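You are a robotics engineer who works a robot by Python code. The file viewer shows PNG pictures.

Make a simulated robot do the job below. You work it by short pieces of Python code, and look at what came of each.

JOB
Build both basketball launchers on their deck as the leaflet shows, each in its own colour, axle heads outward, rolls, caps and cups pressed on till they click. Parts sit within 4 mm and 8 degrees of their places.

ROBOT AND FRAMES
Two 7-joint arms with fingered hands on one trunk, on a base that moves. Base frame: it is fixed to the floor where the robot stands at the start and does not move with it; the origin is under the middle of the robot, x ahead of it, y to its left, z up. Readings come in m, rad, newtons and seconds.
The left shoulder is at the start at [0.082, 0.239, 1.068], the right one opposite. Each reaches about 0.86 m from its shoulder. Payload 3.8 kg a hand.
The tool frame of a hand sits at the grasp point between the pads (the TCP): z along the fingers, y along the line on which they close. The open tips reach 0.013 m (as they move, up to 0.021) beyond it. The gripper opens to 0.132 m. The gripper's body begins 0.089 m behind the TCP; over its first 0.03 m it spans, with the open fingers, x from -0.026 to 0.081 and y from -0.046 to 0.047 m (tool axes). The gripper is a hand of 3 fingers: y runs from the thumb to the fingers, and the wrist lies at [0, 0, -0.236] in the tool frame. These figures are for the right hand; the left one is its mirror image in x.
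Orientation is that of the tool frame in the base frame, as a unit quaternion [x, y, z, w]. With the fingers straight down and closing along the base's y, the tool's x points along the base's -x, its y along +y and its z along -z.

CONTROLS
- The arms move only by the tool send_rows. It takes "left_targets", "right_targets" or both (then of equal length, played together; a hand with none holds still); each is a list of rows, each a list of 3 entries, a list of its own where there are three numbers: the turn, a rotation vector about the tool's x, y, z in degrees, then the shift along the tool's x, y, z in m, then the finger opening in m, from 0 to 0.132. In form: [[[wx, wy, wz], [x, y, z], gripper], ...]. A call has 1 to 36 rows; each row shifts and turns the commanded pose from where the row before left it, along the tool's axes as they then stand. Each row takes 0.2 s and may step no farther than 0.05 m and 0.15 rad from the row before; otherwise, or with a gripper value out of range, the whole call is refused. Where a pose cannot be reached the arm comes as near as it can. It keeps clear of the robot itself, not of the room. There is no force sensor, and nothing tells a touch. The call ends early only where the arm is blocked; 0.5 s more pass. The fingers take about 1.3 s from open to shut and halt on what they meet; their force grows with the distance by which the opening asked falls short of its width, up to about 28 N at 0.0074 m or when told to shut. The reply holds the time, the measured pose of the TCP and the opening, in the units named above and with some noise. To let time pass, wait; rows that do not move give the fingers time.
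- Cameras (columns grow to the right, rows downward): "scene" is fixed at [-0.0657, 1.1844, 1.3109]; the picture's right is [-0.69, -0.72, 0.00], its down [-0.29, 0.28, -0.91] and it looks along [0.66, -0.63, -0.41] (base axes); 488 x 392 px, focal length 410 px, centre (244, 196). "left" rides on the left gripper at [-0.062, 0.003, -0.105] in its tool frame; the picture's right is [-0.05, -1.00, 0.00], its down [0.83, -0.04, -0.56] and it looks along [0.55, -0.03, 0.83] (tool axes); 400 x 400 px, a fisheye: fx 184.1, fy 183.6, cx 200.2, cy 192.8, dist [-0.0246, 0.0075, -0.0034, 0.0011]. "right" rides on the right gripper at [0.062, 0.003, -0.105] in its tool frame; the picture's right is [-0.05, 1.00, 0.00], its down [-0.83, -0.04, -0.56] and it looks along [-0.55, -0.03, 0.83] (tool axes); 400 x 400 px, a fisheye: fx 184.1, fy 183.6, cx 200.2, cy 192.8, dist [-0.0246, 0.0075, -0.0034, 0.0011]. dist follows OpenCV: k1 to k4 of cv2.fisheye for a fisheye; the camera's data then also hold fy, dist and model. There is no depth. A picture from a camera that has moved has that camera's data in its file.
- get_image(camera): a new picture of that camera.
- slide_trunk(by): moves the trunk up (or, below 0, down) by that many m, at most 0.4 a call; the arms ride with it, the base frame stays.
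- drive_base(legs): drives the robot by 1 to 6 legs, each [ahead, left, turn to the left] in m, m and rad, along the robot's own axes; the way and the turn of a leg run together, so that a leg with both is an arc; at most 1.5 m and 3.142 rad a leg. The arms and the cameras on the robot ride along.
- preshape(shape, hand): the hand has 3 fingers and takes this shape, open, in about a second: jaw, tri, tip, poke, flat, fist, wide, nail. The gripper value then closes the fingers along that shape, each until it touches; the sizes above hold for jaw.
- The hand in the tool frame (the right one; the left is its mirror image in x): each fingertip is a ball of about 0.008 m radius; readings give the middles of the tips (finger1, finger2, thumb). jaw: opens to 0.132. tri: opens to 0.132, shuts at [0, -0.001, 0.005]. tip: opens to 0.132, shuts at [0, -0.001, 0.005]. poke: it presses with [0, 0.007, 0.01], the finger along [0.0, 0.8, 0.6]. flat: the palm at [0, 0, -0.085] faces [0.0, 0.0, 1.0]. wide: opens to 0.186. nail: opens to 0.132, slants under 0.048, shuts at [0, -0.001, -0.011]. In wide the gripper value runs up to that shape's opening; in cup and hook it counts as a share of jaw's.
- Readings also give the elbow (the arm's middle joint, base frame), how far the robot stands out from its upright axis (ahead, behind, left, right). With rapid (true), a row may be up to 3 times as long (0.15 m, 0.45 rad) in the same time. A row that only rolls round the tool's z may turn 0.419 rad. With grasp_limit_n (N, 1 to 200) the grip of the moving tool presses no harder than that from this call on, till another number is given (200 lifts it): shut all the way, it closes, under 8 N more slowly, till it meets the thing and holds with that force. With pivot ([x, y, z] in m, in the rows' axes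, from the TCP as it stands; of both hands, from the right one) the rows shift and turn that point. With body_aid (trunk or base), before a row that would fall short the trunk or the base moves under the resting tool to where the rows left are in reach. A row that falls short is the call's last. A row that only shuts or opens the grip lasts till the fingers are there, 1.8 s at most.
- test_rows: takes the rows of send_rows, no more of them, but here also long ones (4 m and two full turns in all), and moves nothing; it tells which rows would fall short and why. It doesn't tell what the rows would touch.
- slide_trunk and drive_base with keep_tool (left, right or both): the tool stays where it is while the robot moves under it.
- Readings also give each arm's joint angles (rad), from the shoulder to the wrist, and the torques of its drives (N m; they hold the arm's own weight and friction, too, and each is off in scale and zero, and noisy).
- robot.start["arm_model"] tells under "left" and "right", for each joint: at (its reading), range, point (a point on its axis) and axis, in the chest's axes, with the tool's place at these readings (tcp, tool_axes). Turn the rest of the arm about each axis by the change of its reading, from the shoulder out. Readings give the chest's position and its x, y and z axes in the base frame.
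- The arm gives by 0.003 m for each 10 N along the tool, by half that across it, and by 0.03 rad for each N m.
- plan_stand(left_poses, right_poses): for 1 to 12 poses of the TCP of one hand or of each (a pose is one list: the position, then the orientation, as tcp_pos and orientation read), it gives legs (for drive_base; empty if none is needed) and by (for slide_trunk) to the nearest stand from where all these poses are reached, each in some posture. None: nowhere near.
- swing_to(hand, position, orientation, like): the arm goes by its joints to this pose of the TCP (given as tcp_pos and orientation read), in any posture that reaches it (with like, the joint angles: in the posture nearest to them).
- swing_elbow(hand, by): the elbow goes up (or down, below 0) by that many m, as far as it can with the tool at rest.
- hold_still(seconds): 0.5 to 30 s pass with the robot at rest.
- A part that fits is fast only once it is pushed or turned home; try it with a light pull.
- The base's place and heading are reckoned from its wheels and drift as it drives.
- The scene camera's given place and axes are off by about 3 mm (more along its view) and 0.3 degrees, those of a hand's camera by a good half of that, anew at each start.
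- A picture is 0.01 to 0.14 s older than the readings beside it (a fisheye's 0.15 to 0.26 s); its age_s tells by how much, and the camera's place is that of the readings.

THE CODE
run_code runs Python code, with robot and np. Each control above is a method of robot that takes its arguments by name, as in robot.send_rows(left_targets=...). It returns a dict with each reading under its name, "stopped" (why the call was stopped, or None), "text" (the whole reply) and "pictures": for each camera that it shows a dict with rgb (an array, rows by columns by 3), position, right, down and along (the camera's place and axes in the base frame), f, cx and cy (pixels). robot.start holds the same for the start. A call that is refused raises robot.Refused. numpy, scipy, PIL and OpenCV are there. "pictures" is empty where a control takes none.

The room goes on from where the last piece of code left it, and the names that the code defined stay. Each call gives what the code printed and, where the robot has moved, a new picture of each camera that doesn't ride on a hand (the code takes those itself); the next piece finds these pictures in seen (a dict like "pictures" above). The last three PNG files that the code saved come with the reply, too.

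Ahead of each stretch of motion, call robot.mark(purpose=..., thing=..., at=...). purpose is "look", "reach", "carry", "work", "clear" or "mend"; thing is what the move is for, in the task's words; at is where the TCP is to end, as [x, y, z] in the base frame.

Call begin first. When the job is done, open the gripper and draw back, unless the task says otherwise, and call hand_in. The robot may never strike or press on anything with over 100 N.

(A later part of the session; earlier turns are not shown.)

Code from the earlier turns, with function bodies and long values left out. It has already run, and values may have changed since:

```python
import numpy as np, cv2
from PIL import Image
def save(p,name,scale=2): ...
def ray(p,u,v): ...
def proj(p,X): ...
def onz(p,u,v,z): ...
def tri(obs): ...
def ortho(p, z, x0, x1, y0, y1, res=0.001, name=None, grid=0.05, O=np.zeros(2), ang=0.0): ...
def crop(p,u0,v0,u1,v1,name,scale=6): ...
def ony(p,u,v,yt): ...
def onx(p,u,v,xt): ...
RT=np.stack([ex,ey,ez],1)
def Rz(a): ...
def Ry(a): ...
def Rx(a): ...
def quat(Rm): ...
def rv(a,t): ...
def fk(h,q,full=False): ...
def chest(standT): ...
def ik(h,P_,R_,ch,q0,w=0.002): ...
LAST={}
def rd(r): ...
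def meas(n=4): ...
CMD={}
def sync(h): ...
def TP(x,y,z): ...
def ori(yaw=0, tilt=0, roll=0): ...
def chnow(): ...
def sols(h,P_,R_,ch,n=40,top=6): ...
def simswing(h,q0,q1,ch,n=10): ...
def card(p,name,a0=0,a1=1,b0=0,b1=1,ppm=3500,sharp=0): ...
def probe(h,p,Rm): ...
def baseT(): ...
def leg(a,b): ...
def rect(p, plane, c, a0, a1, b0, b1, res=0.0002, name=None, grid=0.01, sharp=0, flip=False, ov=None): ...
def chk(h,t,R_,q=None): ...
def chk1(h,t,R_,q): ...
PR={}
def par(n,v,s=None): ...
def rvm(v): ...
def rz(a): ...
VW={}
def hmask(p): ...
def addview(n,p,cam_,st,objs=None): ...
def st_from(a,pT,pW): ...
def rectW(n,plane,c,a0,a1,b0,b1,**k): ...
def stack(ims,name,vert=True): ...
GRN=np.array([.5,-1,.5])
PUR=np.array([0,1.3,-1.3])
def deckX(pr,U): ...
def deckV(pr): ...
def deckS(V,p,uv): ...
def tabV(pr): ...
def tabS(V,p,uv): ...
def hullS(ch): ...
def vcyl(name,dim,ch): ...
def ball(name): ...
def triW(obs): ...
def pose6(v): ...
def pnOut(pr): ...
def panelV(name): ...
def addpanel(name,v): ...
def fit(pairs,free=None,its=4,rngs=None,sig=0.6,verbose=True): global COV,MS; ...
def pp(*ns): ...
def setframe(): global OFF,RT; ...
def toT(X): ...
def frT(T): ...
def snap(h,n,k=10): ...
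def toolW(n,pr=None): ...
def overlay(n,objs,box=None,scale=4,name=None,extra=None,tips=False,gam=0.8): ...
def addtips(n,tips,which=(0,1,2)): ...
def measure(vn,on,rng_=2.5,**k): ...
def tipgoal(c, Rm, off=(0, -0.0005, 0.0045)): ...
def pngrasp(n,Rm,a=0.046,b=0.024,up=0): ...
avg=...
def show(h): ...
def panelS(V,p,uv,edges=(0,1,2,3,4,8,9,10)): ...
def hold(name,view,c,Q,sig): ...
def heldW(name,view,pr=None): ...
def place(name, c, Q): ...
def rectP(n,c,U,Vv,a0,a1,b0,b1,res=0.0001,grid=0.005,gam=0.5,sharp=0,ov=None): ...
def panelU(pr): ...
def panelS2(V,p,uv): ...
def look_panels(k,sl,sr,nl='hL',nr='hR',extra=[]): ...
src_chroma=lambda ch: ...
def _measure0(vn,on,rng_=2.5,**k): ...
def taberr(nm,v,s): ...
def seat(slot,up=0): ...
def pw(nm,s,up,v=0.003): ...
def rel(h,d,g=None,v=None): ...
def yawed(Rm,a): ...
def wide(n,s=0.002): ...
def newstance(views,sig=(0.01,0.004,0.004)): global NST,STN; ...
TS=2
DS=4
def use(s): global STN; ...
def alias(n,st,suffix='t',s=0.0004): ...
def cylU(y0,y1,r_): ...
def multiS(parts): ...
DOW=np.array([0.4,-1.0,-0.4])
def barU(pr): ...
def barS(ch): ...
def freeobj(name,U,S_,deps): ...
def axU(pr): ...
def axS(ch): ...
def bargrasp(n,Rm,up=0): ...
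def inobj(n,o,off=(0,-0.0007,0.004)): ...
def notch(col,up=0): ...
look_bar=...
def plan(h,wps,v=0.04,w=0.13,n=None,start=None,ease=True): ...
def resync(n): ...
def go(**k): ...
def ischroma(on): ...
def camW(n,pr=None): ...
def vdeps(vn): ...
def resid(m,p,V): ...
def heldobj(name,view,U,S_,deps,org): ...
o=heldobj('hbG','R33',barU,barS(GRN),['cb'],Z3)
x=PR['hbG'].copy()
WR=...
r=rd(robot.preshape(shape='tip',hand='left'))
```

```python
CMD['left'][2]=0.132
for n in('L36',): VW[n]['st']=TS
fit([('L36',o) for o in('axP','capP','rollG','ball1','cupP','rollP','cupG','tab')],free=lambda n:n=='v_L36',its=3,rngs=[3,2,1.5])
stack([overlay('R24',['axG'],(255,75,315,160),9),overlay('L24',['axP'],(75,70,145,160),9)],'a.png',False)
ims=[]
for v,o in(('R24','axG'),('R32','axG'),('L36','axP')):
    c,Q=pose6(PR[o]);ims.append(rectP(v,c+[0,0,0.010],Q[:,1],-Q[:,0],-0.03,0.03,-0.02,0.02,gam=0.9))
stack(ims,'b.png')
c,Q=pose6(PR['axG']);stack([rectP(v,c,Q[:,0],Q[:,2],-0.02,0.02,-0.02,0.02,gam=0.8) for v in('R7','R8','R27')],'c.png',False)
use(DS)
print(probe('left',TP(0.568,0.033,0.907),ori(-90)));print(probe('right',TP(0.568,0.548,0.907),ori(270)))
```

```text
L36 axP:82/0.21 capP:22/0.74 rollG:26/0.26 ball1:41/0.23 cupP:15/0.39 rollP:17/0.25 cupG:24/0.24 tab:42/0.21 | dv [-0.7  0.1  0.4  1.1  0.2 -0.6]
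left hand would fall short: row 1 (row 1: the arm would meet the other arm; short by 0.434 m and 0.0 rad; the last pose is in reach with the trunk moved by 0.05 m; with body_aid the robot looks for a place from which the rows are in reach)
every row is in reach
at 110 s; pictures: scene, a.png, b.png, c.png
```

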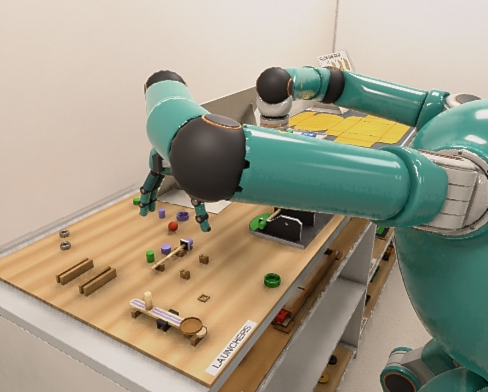

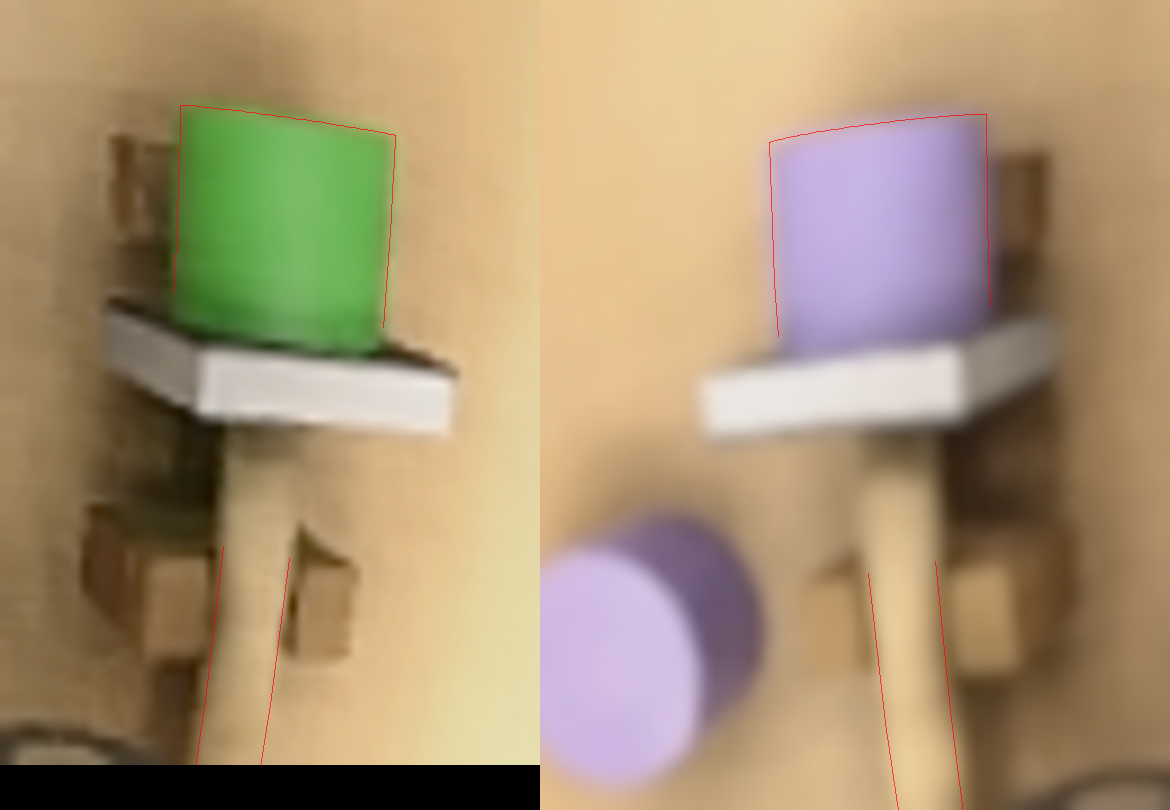

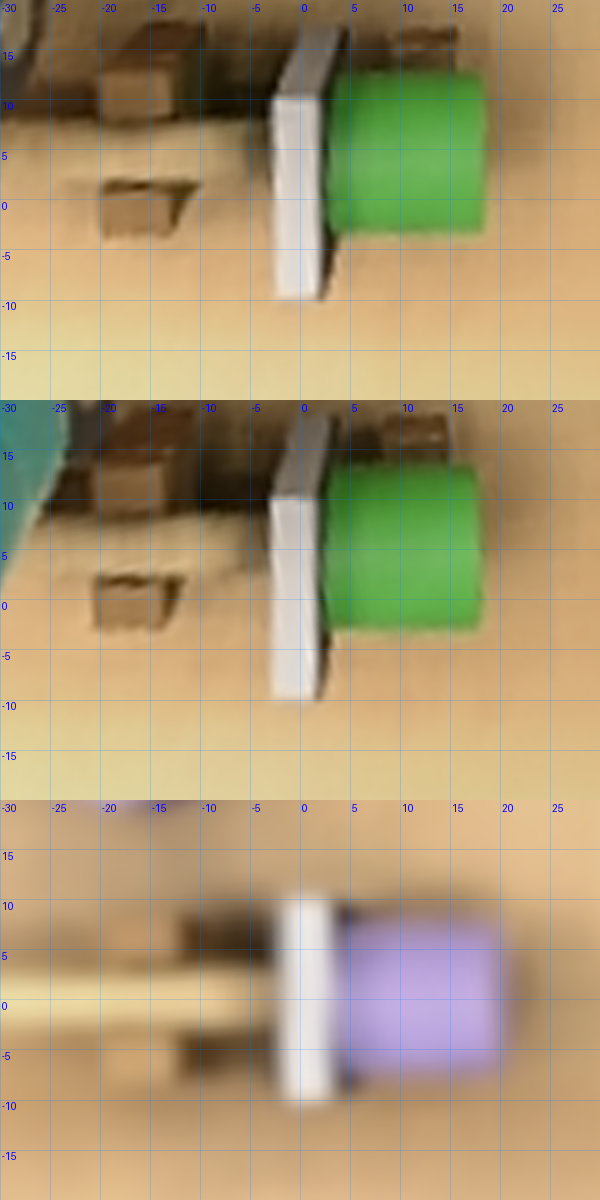

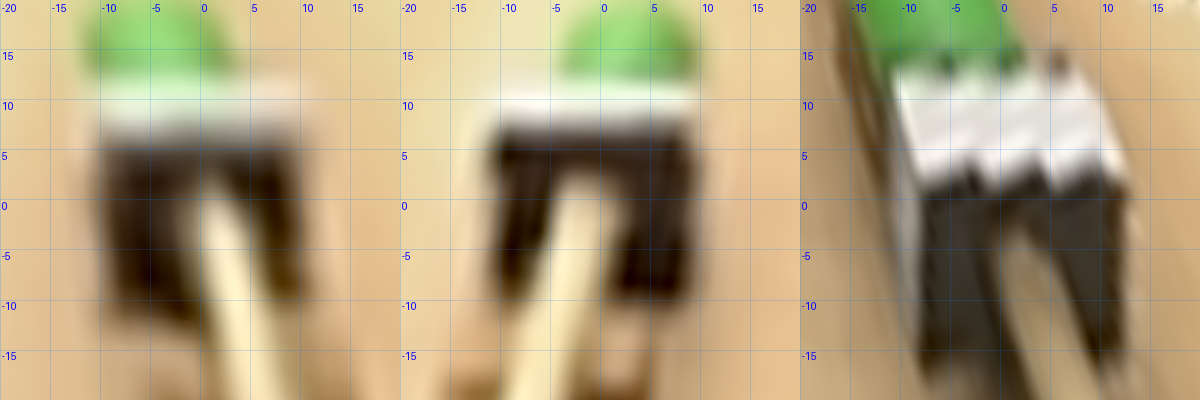

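```python
par('ax',[0.0971,0.004,0.0207,0.0076,0.010],[0.001,0.0003,0.001,0.0005,0.0005])
for n in('axG','axP'):
    c,Q=pose6(PR[n]);x=PR[n].copy();x[:3]=c-0.0023*Q[:,1];par(n,x,[0.01]*3+[0.02,0.03,0.03])
WHT=-np.array([0.1,0.4,0.6])
def axU(pr):
    Ld,tw,he,r_,hw=pr['ax'];d=pr['cb'][3]
    return np.vstack([cylU(tw,he,r_),cylU(-Ld,-0.015,d),[[-hw,0,hw],[hw,0,hw],[hw,tw,hw],[-hw,tw,hw],[0,tw/2,hw]]])
def axS(ch):
    def f(V,p,uv):
        out=[s for s in multiS([(0,41,ch,3)])(V,p,uv)]+multiS([(41,41,DOW,2)])(V,p,uv)
        vd=p['position']-V[86];vd/=np.linalg.norm(vd);nx=V[83]-V[82];nx/=np.linalg.norm(nx);nz=np.cross(nx,V[85]-V[82]);nz/=np.linalg.norm(nz)
        if vd@nz>0.5:
            out+=[(82,83,86,WHT),(84,85,86,WHT)]
            if vd@nx<0.03: out.append((83,84,86,WHT))
            if vd@nx>-0.03: out.append((85,82,86,WHT))
        return out
    f.chroma=True;return f
freeobj('axG',axU,axS(GRN),['ax','cb']);freeobj('axP',axU,axS(PUR),['ax','cb'])
PA=[(v,'axG') for v in('R6','R7','R1','R24','R25','R27','R32','R33','L27t','L31t')]+[(v,'axP') for v in('L5','L1','S0','L8','L24','L25','L36')]
fit(PA,free=lambda n:n in('axG','axP','ax'),its=3,rngs=[2,2,1.5],verbose=False);pp('axG','axP','ax')
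resync('R36');use(TS)
AG=np.array([0,0.0104,0])
def axgrasp(n,Rm,up=0):
    c,Q=pose6(PR[n]);return tipgoal(c+Q@[0,0.0101,0]+[0,0,up],Rm,(0,-0.0005,0.0034))
RRa=ori(272)
WR=[(TP(0.68,0.22,0.955),ori(271),0.032),(axgrasp('axG',RRa,0.05),RRa,0.032),(axgrasp('axG',RRa,0.003),RRa,0.032,0.018)]
if go(right=WR,test=True):
    robot.mark(purpose='reach',thing='green axle',at=WR[-1][0].tolist())
    go(right=WR)
    snap('right','R37')
    fit([('R37','axG'),('R37','tab')],free=lambda n:n=='v_R37',its=3,rngs=[3,2,1.5])
    tp,Rm=toolW('R37');c,Q=pose6(PR['axG']);print(np.round(Q.T@(tp+Rm@[0,-0.0005,0.0034]-c)*1000,1))
    overlay('R37',['axG'],(80,80,320,290),5,'a.png',tips=True)
```

```text
axG [732.4  92.5 873.9 -15.8  14.9  -9.2] +- [ 0.1  0.1  0.3  4.6 25.9  2.6]
axP [ 731.9  579.6  873.9  -14.4   -6.6 3141.4] +- [ 0.1  0.1  0.2  3.8 26.2  2. ]
ax [96.9  4.5 21.1  7.9 10. ] +- [0.2 0.1 0.1 0.1 0.1]
resync right [620.7 395.  944.4] d [-0.2  0.5 -0.4] [ 0.02  0.08 -0.  ]
15 rows: ['every row is in reach']
right t 113.3 at [734.4 102.9 881.5] err [1.4 0.2 1.4] rot [-0.16  0.02 -0.28] grip 0.0312 
    q [1.817, 1.203, -1.155, 1.761, -1.497, 1.623, -2.204] tq [14.92, 4.75, 5.68, -0.05, 0.05, -0.14, -0.06] 
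    tips [[11.9, 24.0, 5.1], [-12.2, 24.4, 4.9], [0.1, -24.9, 4.3]]
R37 axG:108/0.24 tab:28/0.10 | dv [ 0.7 -0.   0.6 -0.9 -0.4 -0.1]
[ 2.5 10.7  5. ]
at 113 s; pictures: scene, a.png
```

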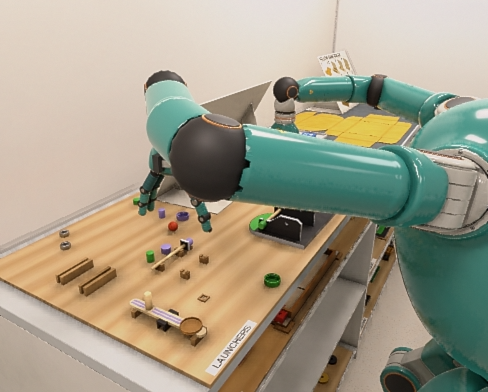

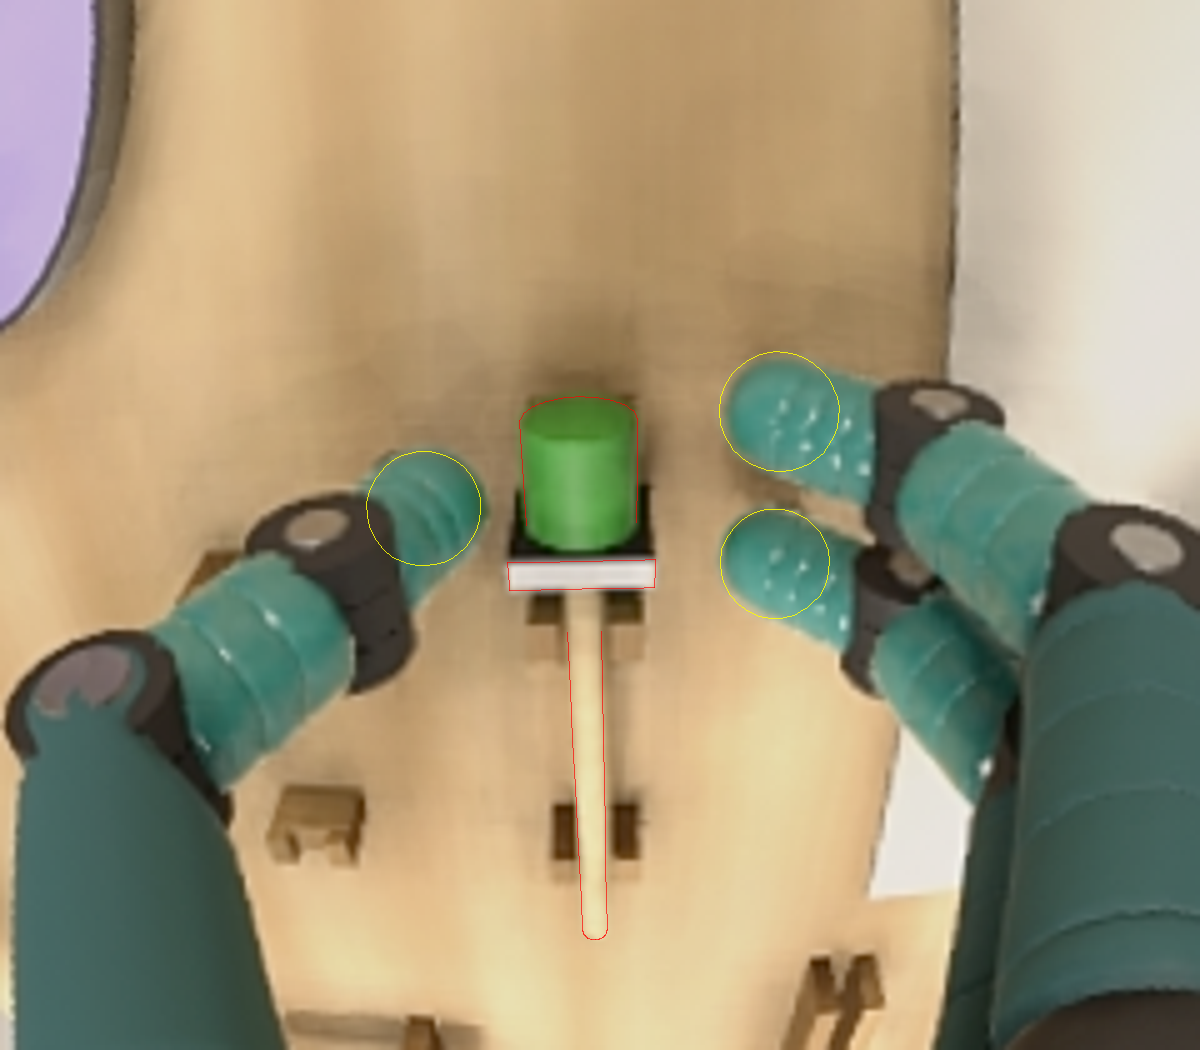

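```python
resync('R37')
go(right=[(axgrasp('axG',RRa,0.0),RRa,0.028)],n=3)
snap('right','R38')
fit([('R38','axG'),('R38','tab')],free=lambda n:n=='v_R38',its=3,rngs=[3,2,1.5])
tp,Rm=toolW('R38');c,Q=pose6(PR['axG']);e=Q.T@(tp+Rm@[0,-0.0005,0.0034]-c)-[0,0.0101,0];print(np.round(e*1000,1))
if np.abs(e).max()<0.0013:
    go(grip={'right':0},grasp_limit_n=8,rest=1)
    snap('right','R39');hold('haG','R39',c+Q@AG,Q,[0.002,0.002,0.001,0.02,0.1,0.05])
    o=heldobj('haG','R39',axU,axS(GRN),['ax','cb'],AG)
    fit([('R39',o),('R39','tab')],free=lambda n:n in('v_R39','haG'),its=3,rngs=[3,2,1.5]);pp('haG')
    overlay('R39',[o],(80,80,320,290),5,'a.png',tips=True)
```

```text
resync right [735.6 103.3 882.1] d [2.6 0.7 2. ] [-0.21 -0.02 -0.23]
right t 114.4 at [732.9 100.8 877.6] err [-0.  -1.8  0.5] rot [-0.09 -0.07  0.39] grip 0.0298 
    q [1.805, 1.21, -1.155, 1.777, -1.503, 1.614, -2.208] tq [14.44, 5.77, 6.04, -0.31, 0.12, -0.11, -0.13] 
    tips [[11.9, 22.4, 6.0], [-12.3, 22.4, 4.8], [-0.1, -22.5, 3.3]]
R38 axG:112/0.28 tab:26/0.08 | dv [ 0.3  0.4 -0.1 -0.1 -0.5 -0.9]
[-0.3 -0.7  0.5]
right t 116.1 at [733.1 100.9 877.7] err [ 0.1 -1.8  0.6] rot [-0.09 -0.07  0.39] grip 0.0125 
    q [1.806, 1.21, -1.155, 1.775, -1.503, 1.614, -2.21] tq [14.01, 4.99, 5.49, 0.3, 0.15, -0.08, -0.06] 
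    tips [[11.4, 12.1, 5.1], [-12.8, 15.7, 4.9], [0.1, -14.3, 4.5]]
R39 haG@R39:66/0.33 tab:27/0.08 | dv [ 0.1 -0.  -0.1  0.2 -0.6  0.1]
haG [  3.2   0.9   4.2 -26.9  13.2 -16.1] +- [ 0.7  0.2  0.9  6.7 96.5  3.8]
at 116 s; pictures: scene, a.png
```

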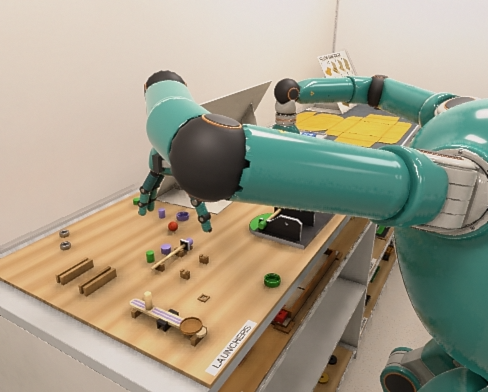

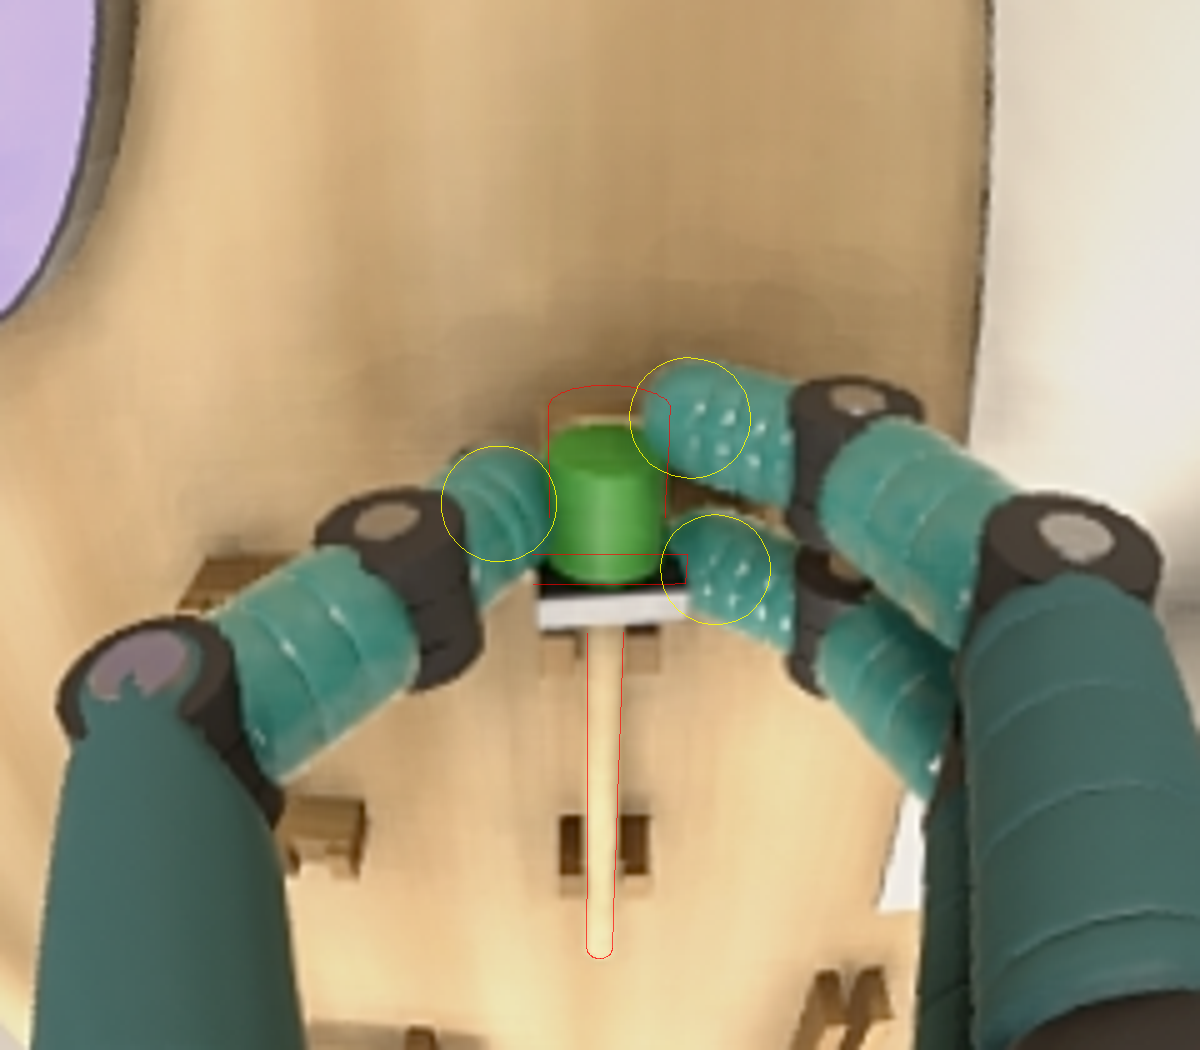

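```python
par('haG',[-0.002,0.0008,0.0038,0,0,0],[0.002,0.002,0.001,0.03,0.1,0.05])
fit([('R39',o)],free=lambda n:n in('haG',),its=4,rngs=[3,2,2,1.5]);pp('haG')
overlay('R39',[o],(150,130,250,285),7,'a.png',tips=True);
```

```text
R39 haG@R39:79/0.33 | dv [ 0.1 -0.  -0.1  0.2 -0.6  0.1]
haG [ -2.5   0.3   3.3  13.1  63.9 -10.7] +- [ 0.5  0.3  0.7  5.7 51.   4.1]
at 116 s; pictures: a.png
```

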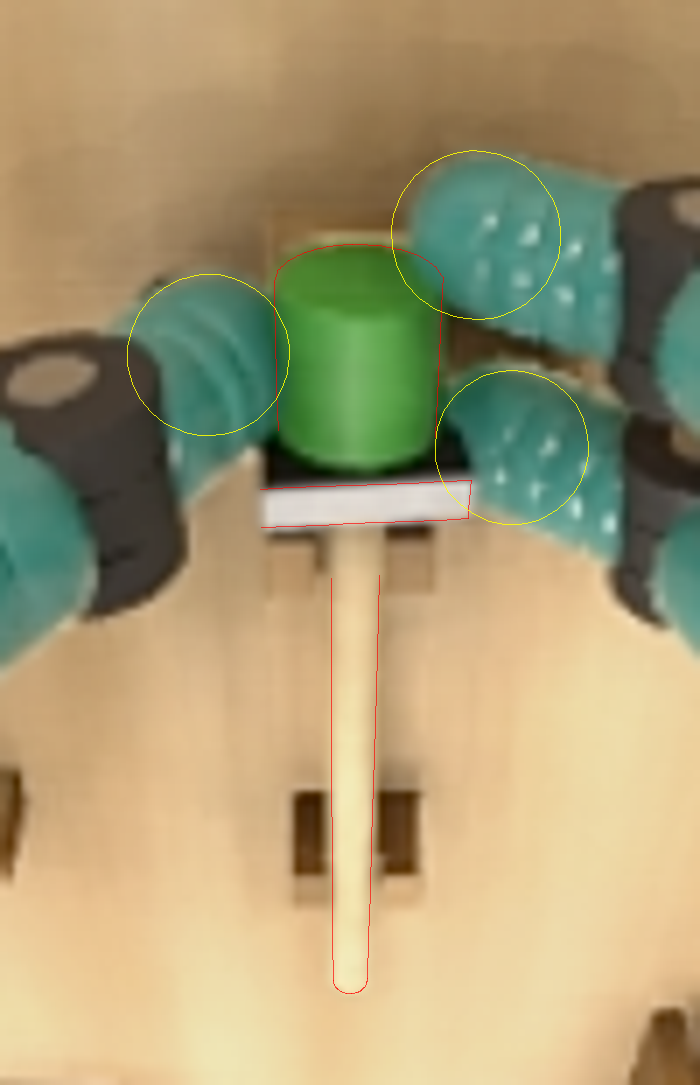

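```python
resync('R39')
robot.mark(purpose='carry',thing='green axle',at=(CMD['right'][0]+[0,0,0.03]).tolist())
go(right=[rel('right',[0,0,0.022],None,0.008)],rest=1)
def look_ax(v,nm,ch,others,sig=(0.002,0.001,0.0007,0.05,0.1,0.08),box=(130,110,270,300),sc=6,rngs=(5,3,2,1.5)):
    h=VW[v]['cam'];o=heldobj(nm,v,axU,axS(ch),['ax','cb'],AG);par(nm,PR[nm],sig)
    if others: fit([(v,x) for x in others],free=lambda n:n=='v_'+v,its=3,rngs=[3,2,1.5])
    fit([(v,o)],free=lambda n:n==nm,its=len(rngs),rngs=rngs);pp(nm)
    overlay(v,others+[o],box,sc,'a.png',tips=True)
    return o
snap('right','R40');look_ax('R40','haG',GRN,['tab'])
```

```text
resync right [732.5 101.6 877.7] d [-0.4 -1.   0.6] [-0.14 -0.13  0.41]
right t 117.8 at [730.2 100.1 900. ] err [-2.3 -1.5  0.3] rot [ 0.05  0.06 -0.02] grip 0.0001 
    q [1.838, 1.22, -1.134, 1.773, -1.471, 1.656, -2.208] tq [14.29, 5.2, 5.65, -0.56, 0.08, -0.1, -0.07] 
    tips [[11.6, 2.8, 4.9], [-11.9, 4.5, 3.9], [-0.3, -4.0, 2.2]]
R40 tab:29/0.18 | dv [ 0.2 -0.  -0.2  0.3 -0.3  0.3]
R40 haG@R40:12/0.57 | dv [ 0.2 -0.  -0.2  0.3 -0.3  0.3]
haG [-2.5  0.4  3.2  1.3 57.8 17.5] +- [ 2.   0.7  0.7 48.8 99.8 16.6]
at 118 s; pictures: scene, a.png
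```

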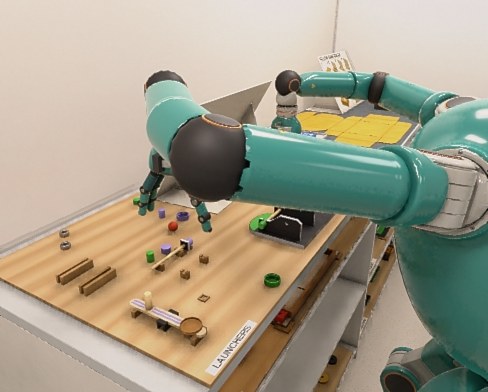

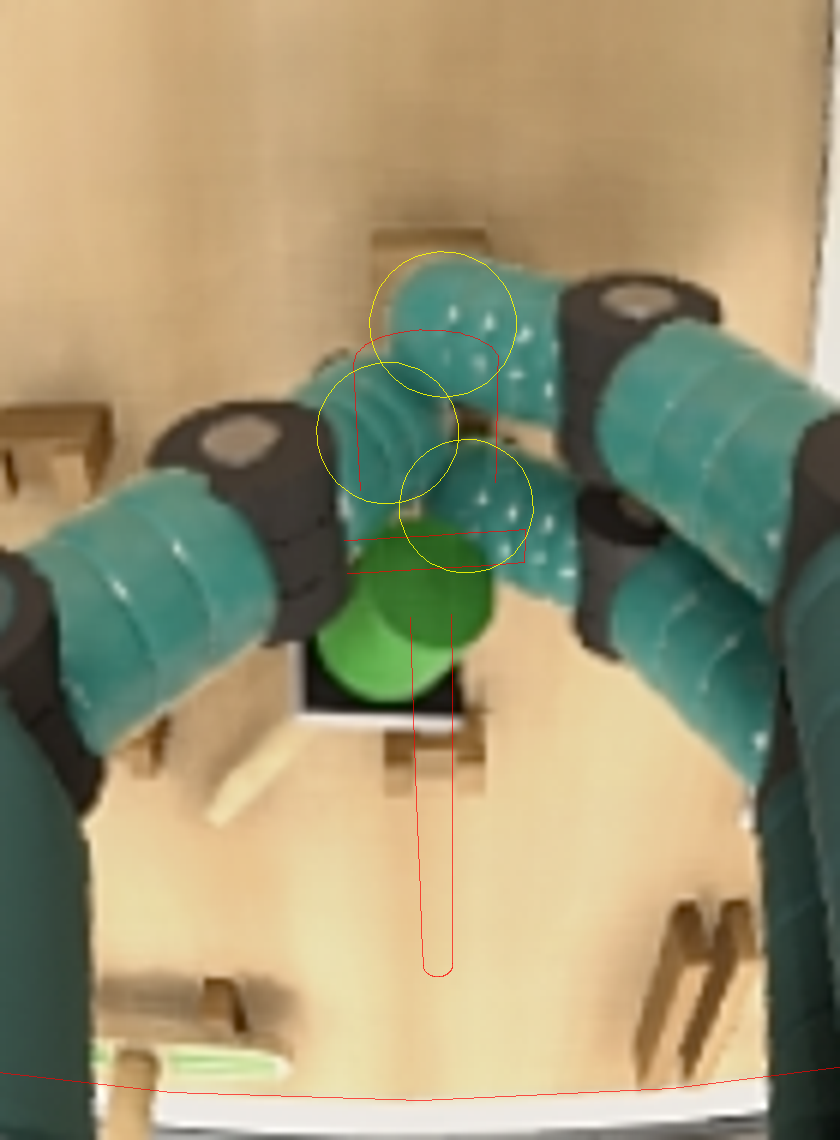

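```python
p=camW('R40');zt=PR['zt'][0]
tipW=onz(p,165.8,246.3,zt+0.0025);d=ray(p,200.8,206.7)
ts=np.linspace(0.08,0.16,801);Hs=p['position']+ts[:,None]*d;Ls=np.linalg.norm(Hs-tipW,axis=1);i=np.argmin(abs(Ls-0.118));print(ts[i],Hs[i],tipW,Ls[[0,200,400,600,800]])
u=Hs[i]-tipW;u/=np.linalg.norm(u)
par('axG2',np.r_[Hs[i]-0.021*u,np.arcsin(u[2]),0,np.arctan2(-u[0],u[1])],[0.01]*3+[0.1,0.3,0.1]);freeobj('axG2',axU,axS(GRN),['ax','cb'])
pp('axG2');tp,Rm=toolW('R40');print('head in tool',Rm.T@(Hs[i]-tp))
VW['R40']['mask'][190:260,150:220]=False
fit([('R40','axG2')],free=lambda n:n=='axG2',its=3,rngs=[3,2,1.5]);pp('axG2')
overlay('R40',['axG2'],(130,130,270,280),7,'a.png',tips=True)
S40=avg('scene',8);crop(S40,250,110,370,210,'b.png',8)
```

```text
0.1218 [0.7312 0.0879 0.909 ] [ 0.6878 -0.0113  0.8622] [0.1545 0.1367 0.1195 0.1033 0.0887]
axG2 [ 723.5   70.2  900.7  408.7    0.  -412.7] +- 
head in tool [-0.013  -0.0002 -0.0092]
R40 axG2:46/0.19 | dv [ 0.2 -0.  -0.2  0.3 -0.3  0.3]
axG2 [ 723.9   71.2  901.5  427.4   26.7 -415.7] +- [  0.2   1.9   2.3   9.1 278.2   6.4]
at 118 s; pictures: a.png, b.png
```

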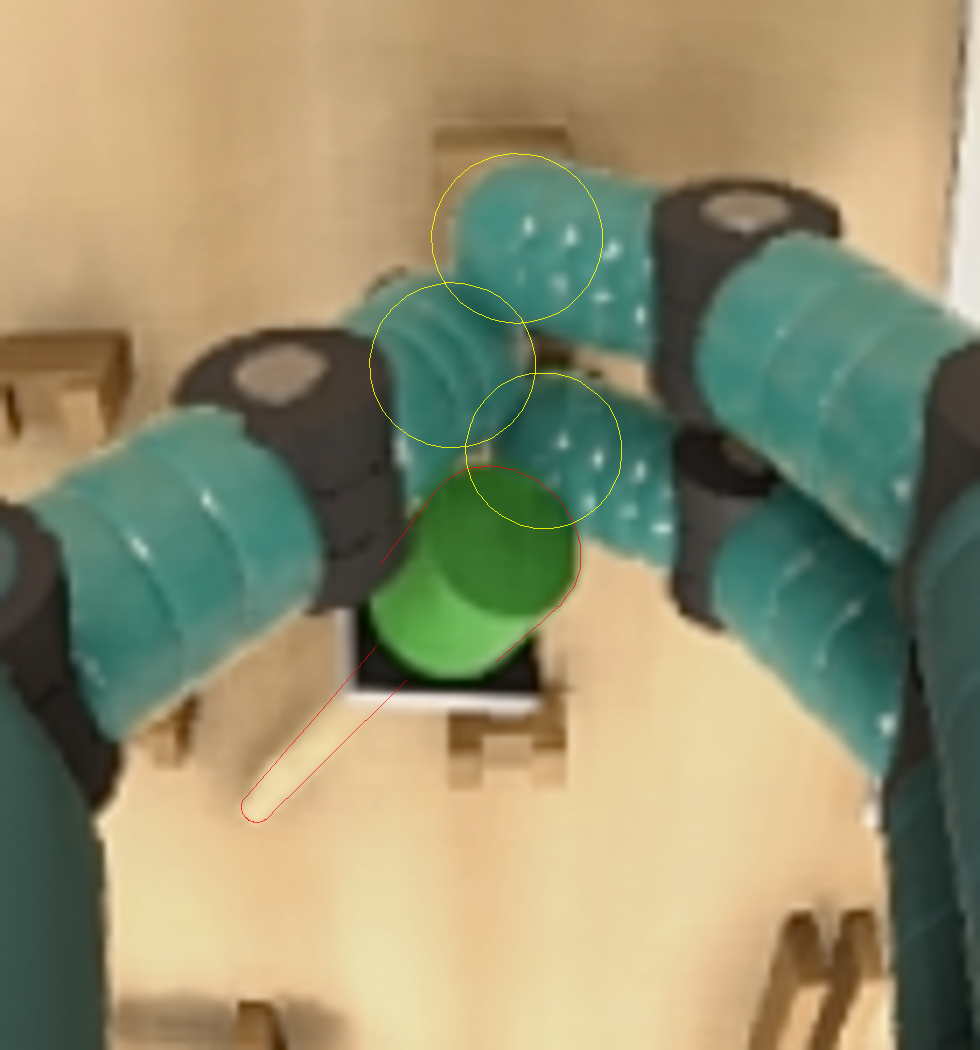

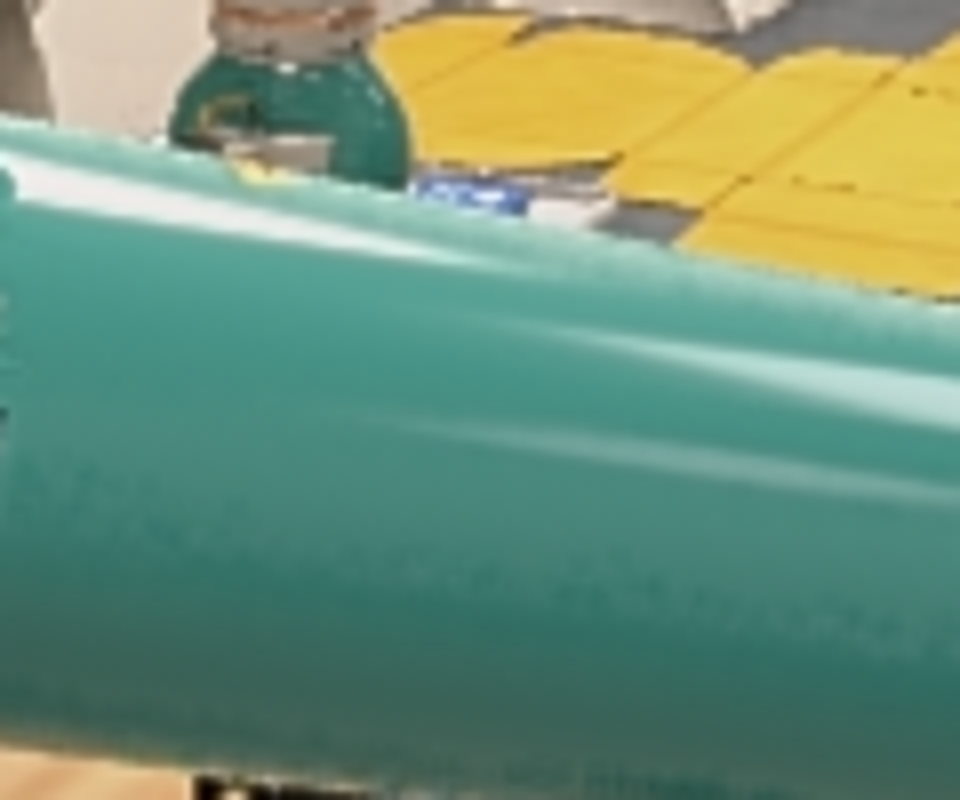

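```python
import inspect
use(TS)
p=snap('right','R41');q=snap('left','L41')
Image.fromarray(p['rgb']).resize((1000,1000),Image.BICUBIC).save('a.png')
Image.fromarray(q['rgb']).resize((1000,1000),Image.BICUBIC).save('b.png')
s=robot.get_image(camera='scene')['pictures']['scene']
Image.fromarray(s['rgb']).resize((976,784),Image.BICUBIC).save('c.png')
print(toolW('R41'),p['tips'],LAST['right_opening'] if 'right_opening' in LAST else LAST.keys())
print(PR['ax'],PR['cb'],AG)
```

```text
(array([0.7307, 0.1009, 0.9   ]), array([[-0.0415,  0.9991,  0.0021],
       [ 0.9991,  0.0415, -0.0027],
       [-0.0028,  0.0019, -1.    ]])) [[ 0.0116  0.0028  0.0049]
 [-0.0119  0.0045  0.0039]
 [-0.0003 -0.004   0.0022]] dict_keys(['stopped', 't', 'left_tcp_pos', 'left_orientation', 'left_grip_width', 'left_shape', 'left_fingertips', 'left_joint angles', 'left_joint torques', 'left_elbow', 'right_tcp_pos', 'right_orientation', 'right_grip_width', 'right_shape', 'right_fingertips', 'right_joint angles', 'right_joint torques', 'right_elbow', 'trunk travel left (down, up)', 'robot x, y, heading', 'stands out', 'chest position', 'chest axes', 'stopped in leg 1', "left joints allow a turn about the tool's z of", "right joints allow a turn about the tool's z of"])
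[0.0969 0.0045 0.0211 0.0079 0.01  ] [0.0412 0.0547 0.0069 0.0026] [0.     0.0104 0.    ]
at 118 s; pictures: a.png, b.png, c.png
```

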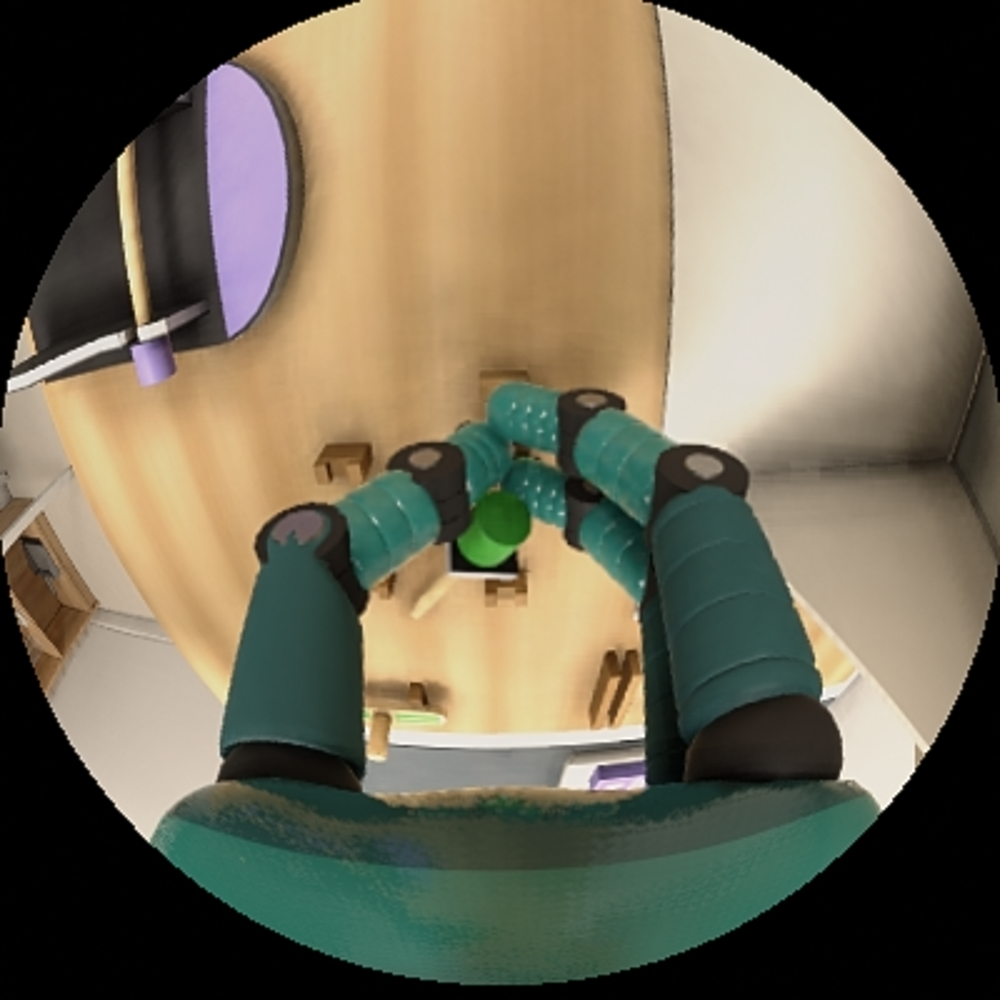

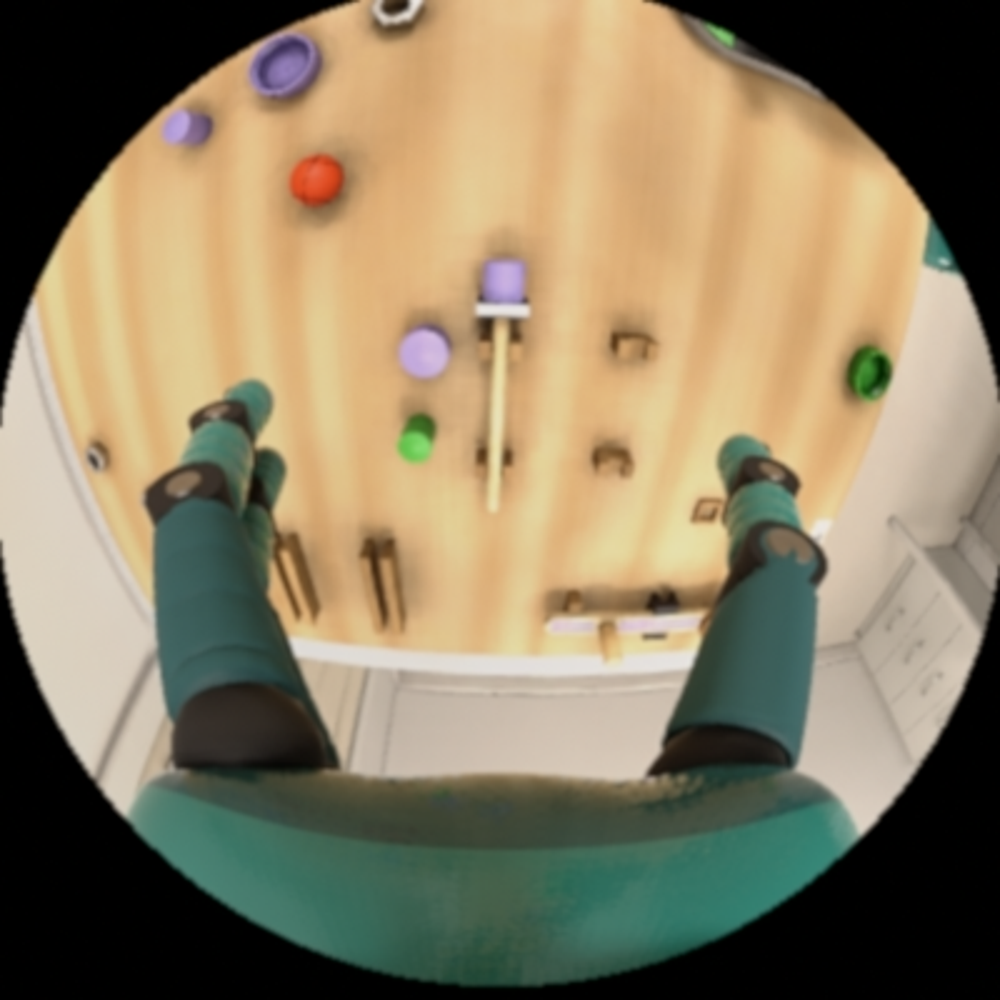

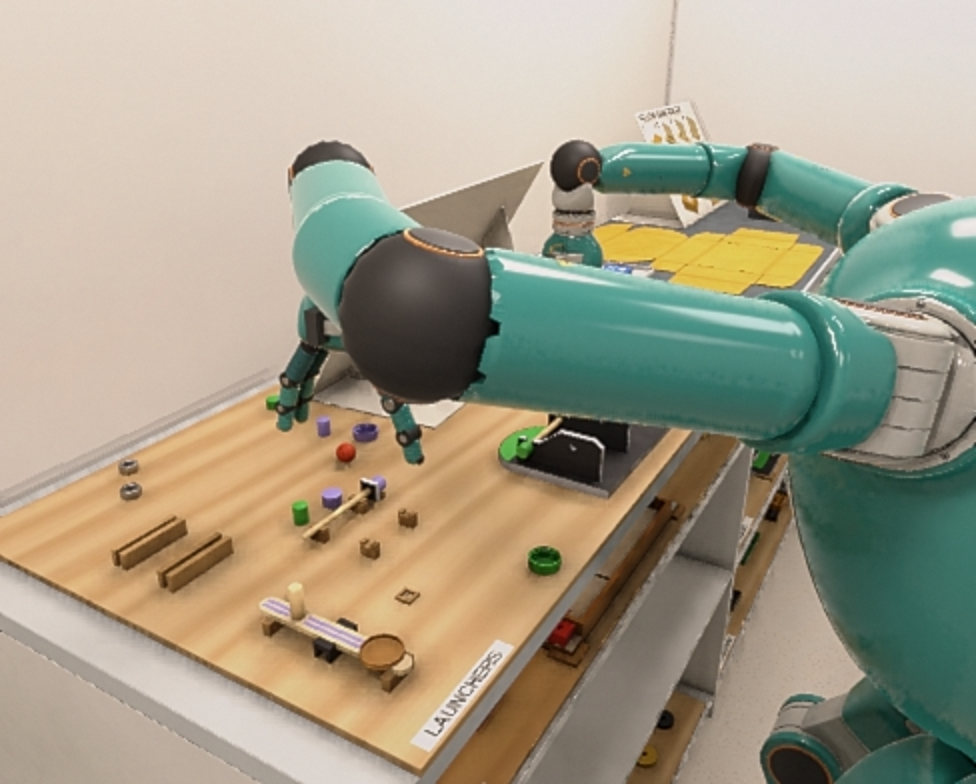

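```python
for n,v in VW.items():
    p=v['p'] if 'p' in v else v
    t=p.get('tips') if isinstance(p,dict) else None
    if t is not None: print(n,np.round(np.array(t)*1000,1).tolist())
print(VW['R41'].keys())
print({k:LAST[k] for k in LAST if 'allow' in k}, LAST['right_joint angles'],LAST['left_joint angles'])
```

```text
L9 [[-12.1, 23.0, 5.4], [12.5, 23.1, 5.9], [0.4, -24.1, 4.6]]
R9 [[11.2, 22.9, 4.9], [-11.7, 23.0, 4.7], [-0.1, -24.1, 3.7]]
L10 [[-11.7, 23.3, 5.6], [12.4, 23.1, 5.0], [0.4, -24.1, 4.6]]
R10 [[11.2, 22.9, 4.9], [-11.7, 23.0, 4.7], [-0.1, -24.1, 3.7]]
L11 [[-11.3, 7.0, 5.0], [12.5, 6.6, 5.2], [-0.1, -9.2, 2.9]]
R11 [[11.9, 9.3, 5.8], [-12.1, 9.3, 4.3], [-0.1, -6.9, 4.0]]
L12 [[-11.3, 7.0, 5.0], [12.5, 6.6, 5.2], [-0.1, -9.2, 2.9]]
R12 [[11.9, 9.3, 5.8], [-12.1, 9.3, 4.3], [-0.1, -6.9, 4.0]]
L13 [[-11.3, 7.0, 5.0], [12.5, 6.6, 5.2], [-0.1, -9.2, 2.9]]
R13 [[11.9, 9.3, 5.8], [-12.1, 9.3, 4.3], [-0.1, -6.9, 4.0]]
L14 [[-11.3, 7.0, 5.0], [12.5, 6.6, 5.2], [-0.1, -9.2, 2.9]]
R14 [[11.9, 9.3, 5.8], [-12.1, 9.3, 4.3], [-0.1, -6.9, 4.0]]
L15 [[-11.3, 7.0, 5.0], [12.5, 6.6, 5.2], [-0.1, -9.2, 2.9]]
R15 [[11.9, 9.3, 5.8], [-12.1, 9.3, 4.3], [-0.1, -6.9, 4.0]]
L16 [[-12.0, 23.2, 5.4], [11.9, 22.6, 5.0], [0.0, -24.0, 4.3]]
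R16 [[12.5, 23.2, 5.7], [-12.1, 23.3, 4.6], [0.6, -24.2, 3.8]]
L17 [[-12.0, 23.2, 5.4], [11.9, 22.6, 5.0], [0.0, -24.0, 4.3]]
R17 [[12.5, 23.2, 5.7], [-12.1, 23.3, 4.6], [0.6, -24.2, 3.8]]
L18 [[-11.8, 6.9, 5.0], [11.7, 6.9, 4.9], [0.3, -8.7, 3.0]]
R18 [[11.9, 7.1, 4.7], [-12.3, 7.6, 5.1], [0.2, -8.9, 3.0]]
L19 [[-11.8, 6.9, 5.0], [11.7, 6.9, 4.9], [0.3, -8.7, 3.0]]
R19 [[11.9, 7.1, 4.7], [-12.3, 7.6, 5.1], [-0.1, -7.8, 2.4]]
L20 [[-11.8, 6.9, 5.0], [11.7, 6.9, 4.9], [0.3, -8.7, 3.0]]
R20 [[11.9, 7.1, 4.7], [-12.3, 7.6, 5.1], [-0.1, -7.8, 2.4]]
L21 [[-11.8, 6.9, 5.0], [11.7, 6.9, 4.9], [0.3, -8.7, 3.0]]
R21 [[11.9, 7.1, 4.7], [-12.3, 7.6, 5.1], [-0.1, -7.8, 2.4]]
L22 [[-11.8, 6.9, 5.0], [11.7, 6.9, 4.9], [0.3, -8.7, 3.0]]
R22 [[11.9, 7.1, 4.7], [-12.3, 7.6, 5.1], [-0.1, -7.8, 2.4]]
L23 [[-12.3, 20.1, 5.2], [12.5, 20.5, 5.6], [0.1, -21.0, 3.7]]
R23 [[12.2, 20.0, 4.8], [-12.4, 19.9, 4.6], [-0.4, -21.0, 4.3]]
R16t [[12.5, 23.2, 5.7], [-12.1, 23.3, 4.6], [0.6, -24.2, 3.8]]
R23t [[12.2, 20.0, 4.8], [-12.4, 19.9, 4.6], [-0.4, -21.0, 4.3]]
L23t [[-12.3, 20.1, 5.2], [12.5, 20.5, 5.6], [0.1, -21.0, 3.7]]
L24 [[-12.3, 20.1, 5.2], [12.5, 20.5, 5.6], [0.1, -21.0, 3.7]]
R24 [[12.2, 20.0, 4.8], [-12.4, 19.9, 4.6], [-0.4, -21.0, 4.3]]
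L25 [[-11.8, 9.2, 3.9], [12.5, 8.8, 5.4], [0.3, -8.8, 2.0]]
R25 [[12.9, 8.8, 5.8], [-11.0, 9.4, 5.1], [-0.9, -8.4, 3.9]]
R26 [[12.0, 4.3, 2.8], [-12.4, 5.2, 3.1], [0.2, -3.3, 2.1]]
L26 [[-11.9, 8.5, 4.6], [12.5, 8.8, 5.4], [0.3, -8.8, 2.0]]
L27 [[-11.7, 6.7, 4.1], [12.0, 8.2, 3.6], [0.1, -8.9, 4.6]]
R27 [[12.6, 21.5, 6.3], [-11.6, 19.9, 5.6], [-0.1, -22.0, 3.7]]
L27t [[-11.7, 6.7, 4.1], [12.0, 8.2, 3.6], [0.1, -8.9, 4.6]]
L28 [[-11.8, 8.0, 4.0], [11.5, 8.9, 4.2], [0.1, -8.9, 4.6]]
L29 [[-12.4, 6.3, 4.3], [12.1, 4.7, 4.5], [-0.6, -4.7, 2.3]]
L30 [[-11.9, 4.8, 3.7], [12.1, 4.7, 4.5], [-0.6, -4.7, 2.3]]
L31 [[-12.1, 20.6, 5.0], [11.8, 20.8, 5.3], [0.0, -21.0, 4.2]]
L31t [[-12.1, 20.6, 5.0], [11.8, 20.8, 5.3], [0.0, -21.0, 4.2]]
R32 [[12.5, 20.9, 5.6], [-11.7, 19.3, 6.0], [0.2, -20.7, 4.5]]
L32 [[-12.1, 20.6, 5.0], [11.8, 20.8, 5.3], [0.0, -21.0, 4.2]]
R32d [[12.5, 20.9, 5.6], [-11.7, 19.3, 6.0], [0.2, -20.7, 4.5]]
R33 [[12.0, 4.0, 4.6], [-11.5, 2.8, 4.6], [-0.3, -6.3, 2.5]]
R34 [[12.0, 4.0, 4.6], [-11.5, 2.8, 4.6], [-0.3, -6.3, 2.5]]
R35 [[12.0, 4.0, 4.6], [-11.5, 2.8, 4.6], [-0.3, -6.3, 2.5]]
R36 [[11.8, 19.7, 5.3], [-11.5, 20.1, 5.3], [-0.2, -21.0, 4.4]]
L36 [[-12.1, 71.9, 5.5], [12.2, 72.2, 6.4], [-0.2, -72.8, 5.1]]
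R37 [[11.9, 24.0, 5.1], [-12.2, 24.4, 4.9], [0.1, -24.9, 4.3]]
R38 [[11.9, 22.4, 6.0], [-12.3, 22.4, 4.8], [-0.1, -22.5, 3.3]]
R39 [[11.4, 12.1, 5.1], [-12.8, 15.7, 4.9], [0.1, -14.3, 4.5]]
R40 [[11.6, 2.8, 4.9], [-11.9, 4.5, 3.9], [-0.3, -4.0, 2.2]]
R41 [[11.6, 2.8, 4.9], [-11.9, 4.5, 3.9], [-0.3, -4.0, 2.2]]
L41 [[-12.2, 73.9, 5.2], [11.7, 73.7, 5.1], [-0.2, -74.6, 3.4]]
dict_keys(['p', 'cam', 'st', 'mask', 'img', 'objs'])
{"left joints allow a turn about the tool's z of": [0.698, -5.411], "right joints allow a turn about the tool's z of": [5.236, -0.698]} [1.838, 1.22, -1.134, 1.773, -1.471, 1.656, -2.208] [2.073, 1.429, -1.372, 1.749, -1.312, 1.62, -2.344]
at 118 s; pictures: none, as the robot has not moved
```

```python
c=camW('R41')
for nm,(u,v,z) in dict(rim1=(300,190,.8688),rim2=(290,270,.8688),rim3=(265,320,.8688),rim4=(228,343,.8688),rim5=(280,100,.8688),crest=(342,455,.878),crestb=(342,480,.86),hrest_l=(481,373,.866),hrest_r=(530,373,.866),ar2l=(485,585,.878),ar2r=(528,585,.878),tip=(416,614,.8623)).items():
    print(nm,np.round(onz(c,u/2.5,v/2.5,z),4))
print(probe('right',TP(0.695,0.132,0.875),ori(292)))
for y in (0.56,0.45): print(probe('right',TP(0.568,y,0.907),ori(292)))
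for y in (0.56,0.45): print(probe('right',TP(0.568,y,0.907),ori(248)))
for y in (0.56,0.45): print(probe('right',TP(0.568,y,0.907),ori(112)))
```

```text
rim1 [0.6728 0.1766 0.8688]
rim2 [0.6668 0.1516 0.8688]
rim3 [0.655  0.1364 0.8688]
rim4 [0.6383 0.1305 0.8688]
rim5 [0.6673 0.2087 0.8688]
crest [0.678  0.0896 0.878 ]
crestb [0.6681 0.0677 0.86  ]
hrest_l [0.7249 0.112  0.866 ]
hrest_r [0.7405 0.1119 0.866 ]
ar2l [0.7239 0.0283 0.878 ]
ar2r [0.7411 0.028  0.878 ]
tip [ 0.6885 -0.0099  0.8623]
every row is in reach
every row is in reach
every row is in reach
every row is in reach
every row is in reach
every row is in reach
every row is in reach
at 118 s; pictures: scene
```

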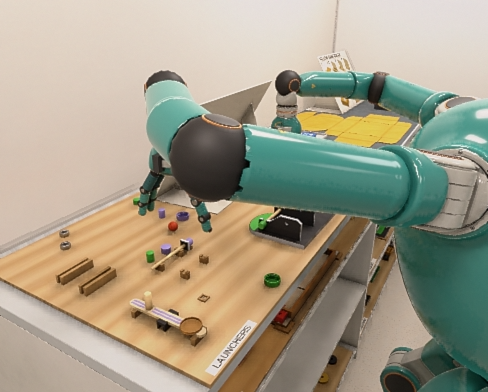

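```python
robot.mark(purpose='mend',thing='green axle',at=TP(0.697,0.128,0.8755).tolist())
r=go(right=[(TP(0.709,0.115,0.895),ori(285),None),(TP(0.697,0.128,0.8755),ori(292),None)],v=0.008)
p=snap('right','R42')
Image.fromarray(p['rgb'][90:300,95:305]).resize((1050,1050),Image.BICUBIC).save('a.png')
```

```text
right t 120.2 at [696.6 127.7 874.7] err [-0.4 -0.3 -0.8] rot [ 0.08 -0.08 -0.26] grip 0.0001 
    q [1.81, 1.213, -1.155, 1.925, -1.491, 1.602, -2.4] tq [14.08, 5.54, 6.14, -0.01, 0.07, -0.05, -0.04] 
    tips [[11.6, 2.8, 4.9], [-11.9, 4.5, 3.9], [-0.3, -4.0, 2.2]]
at 120 s; pictures: scene, a.png
```

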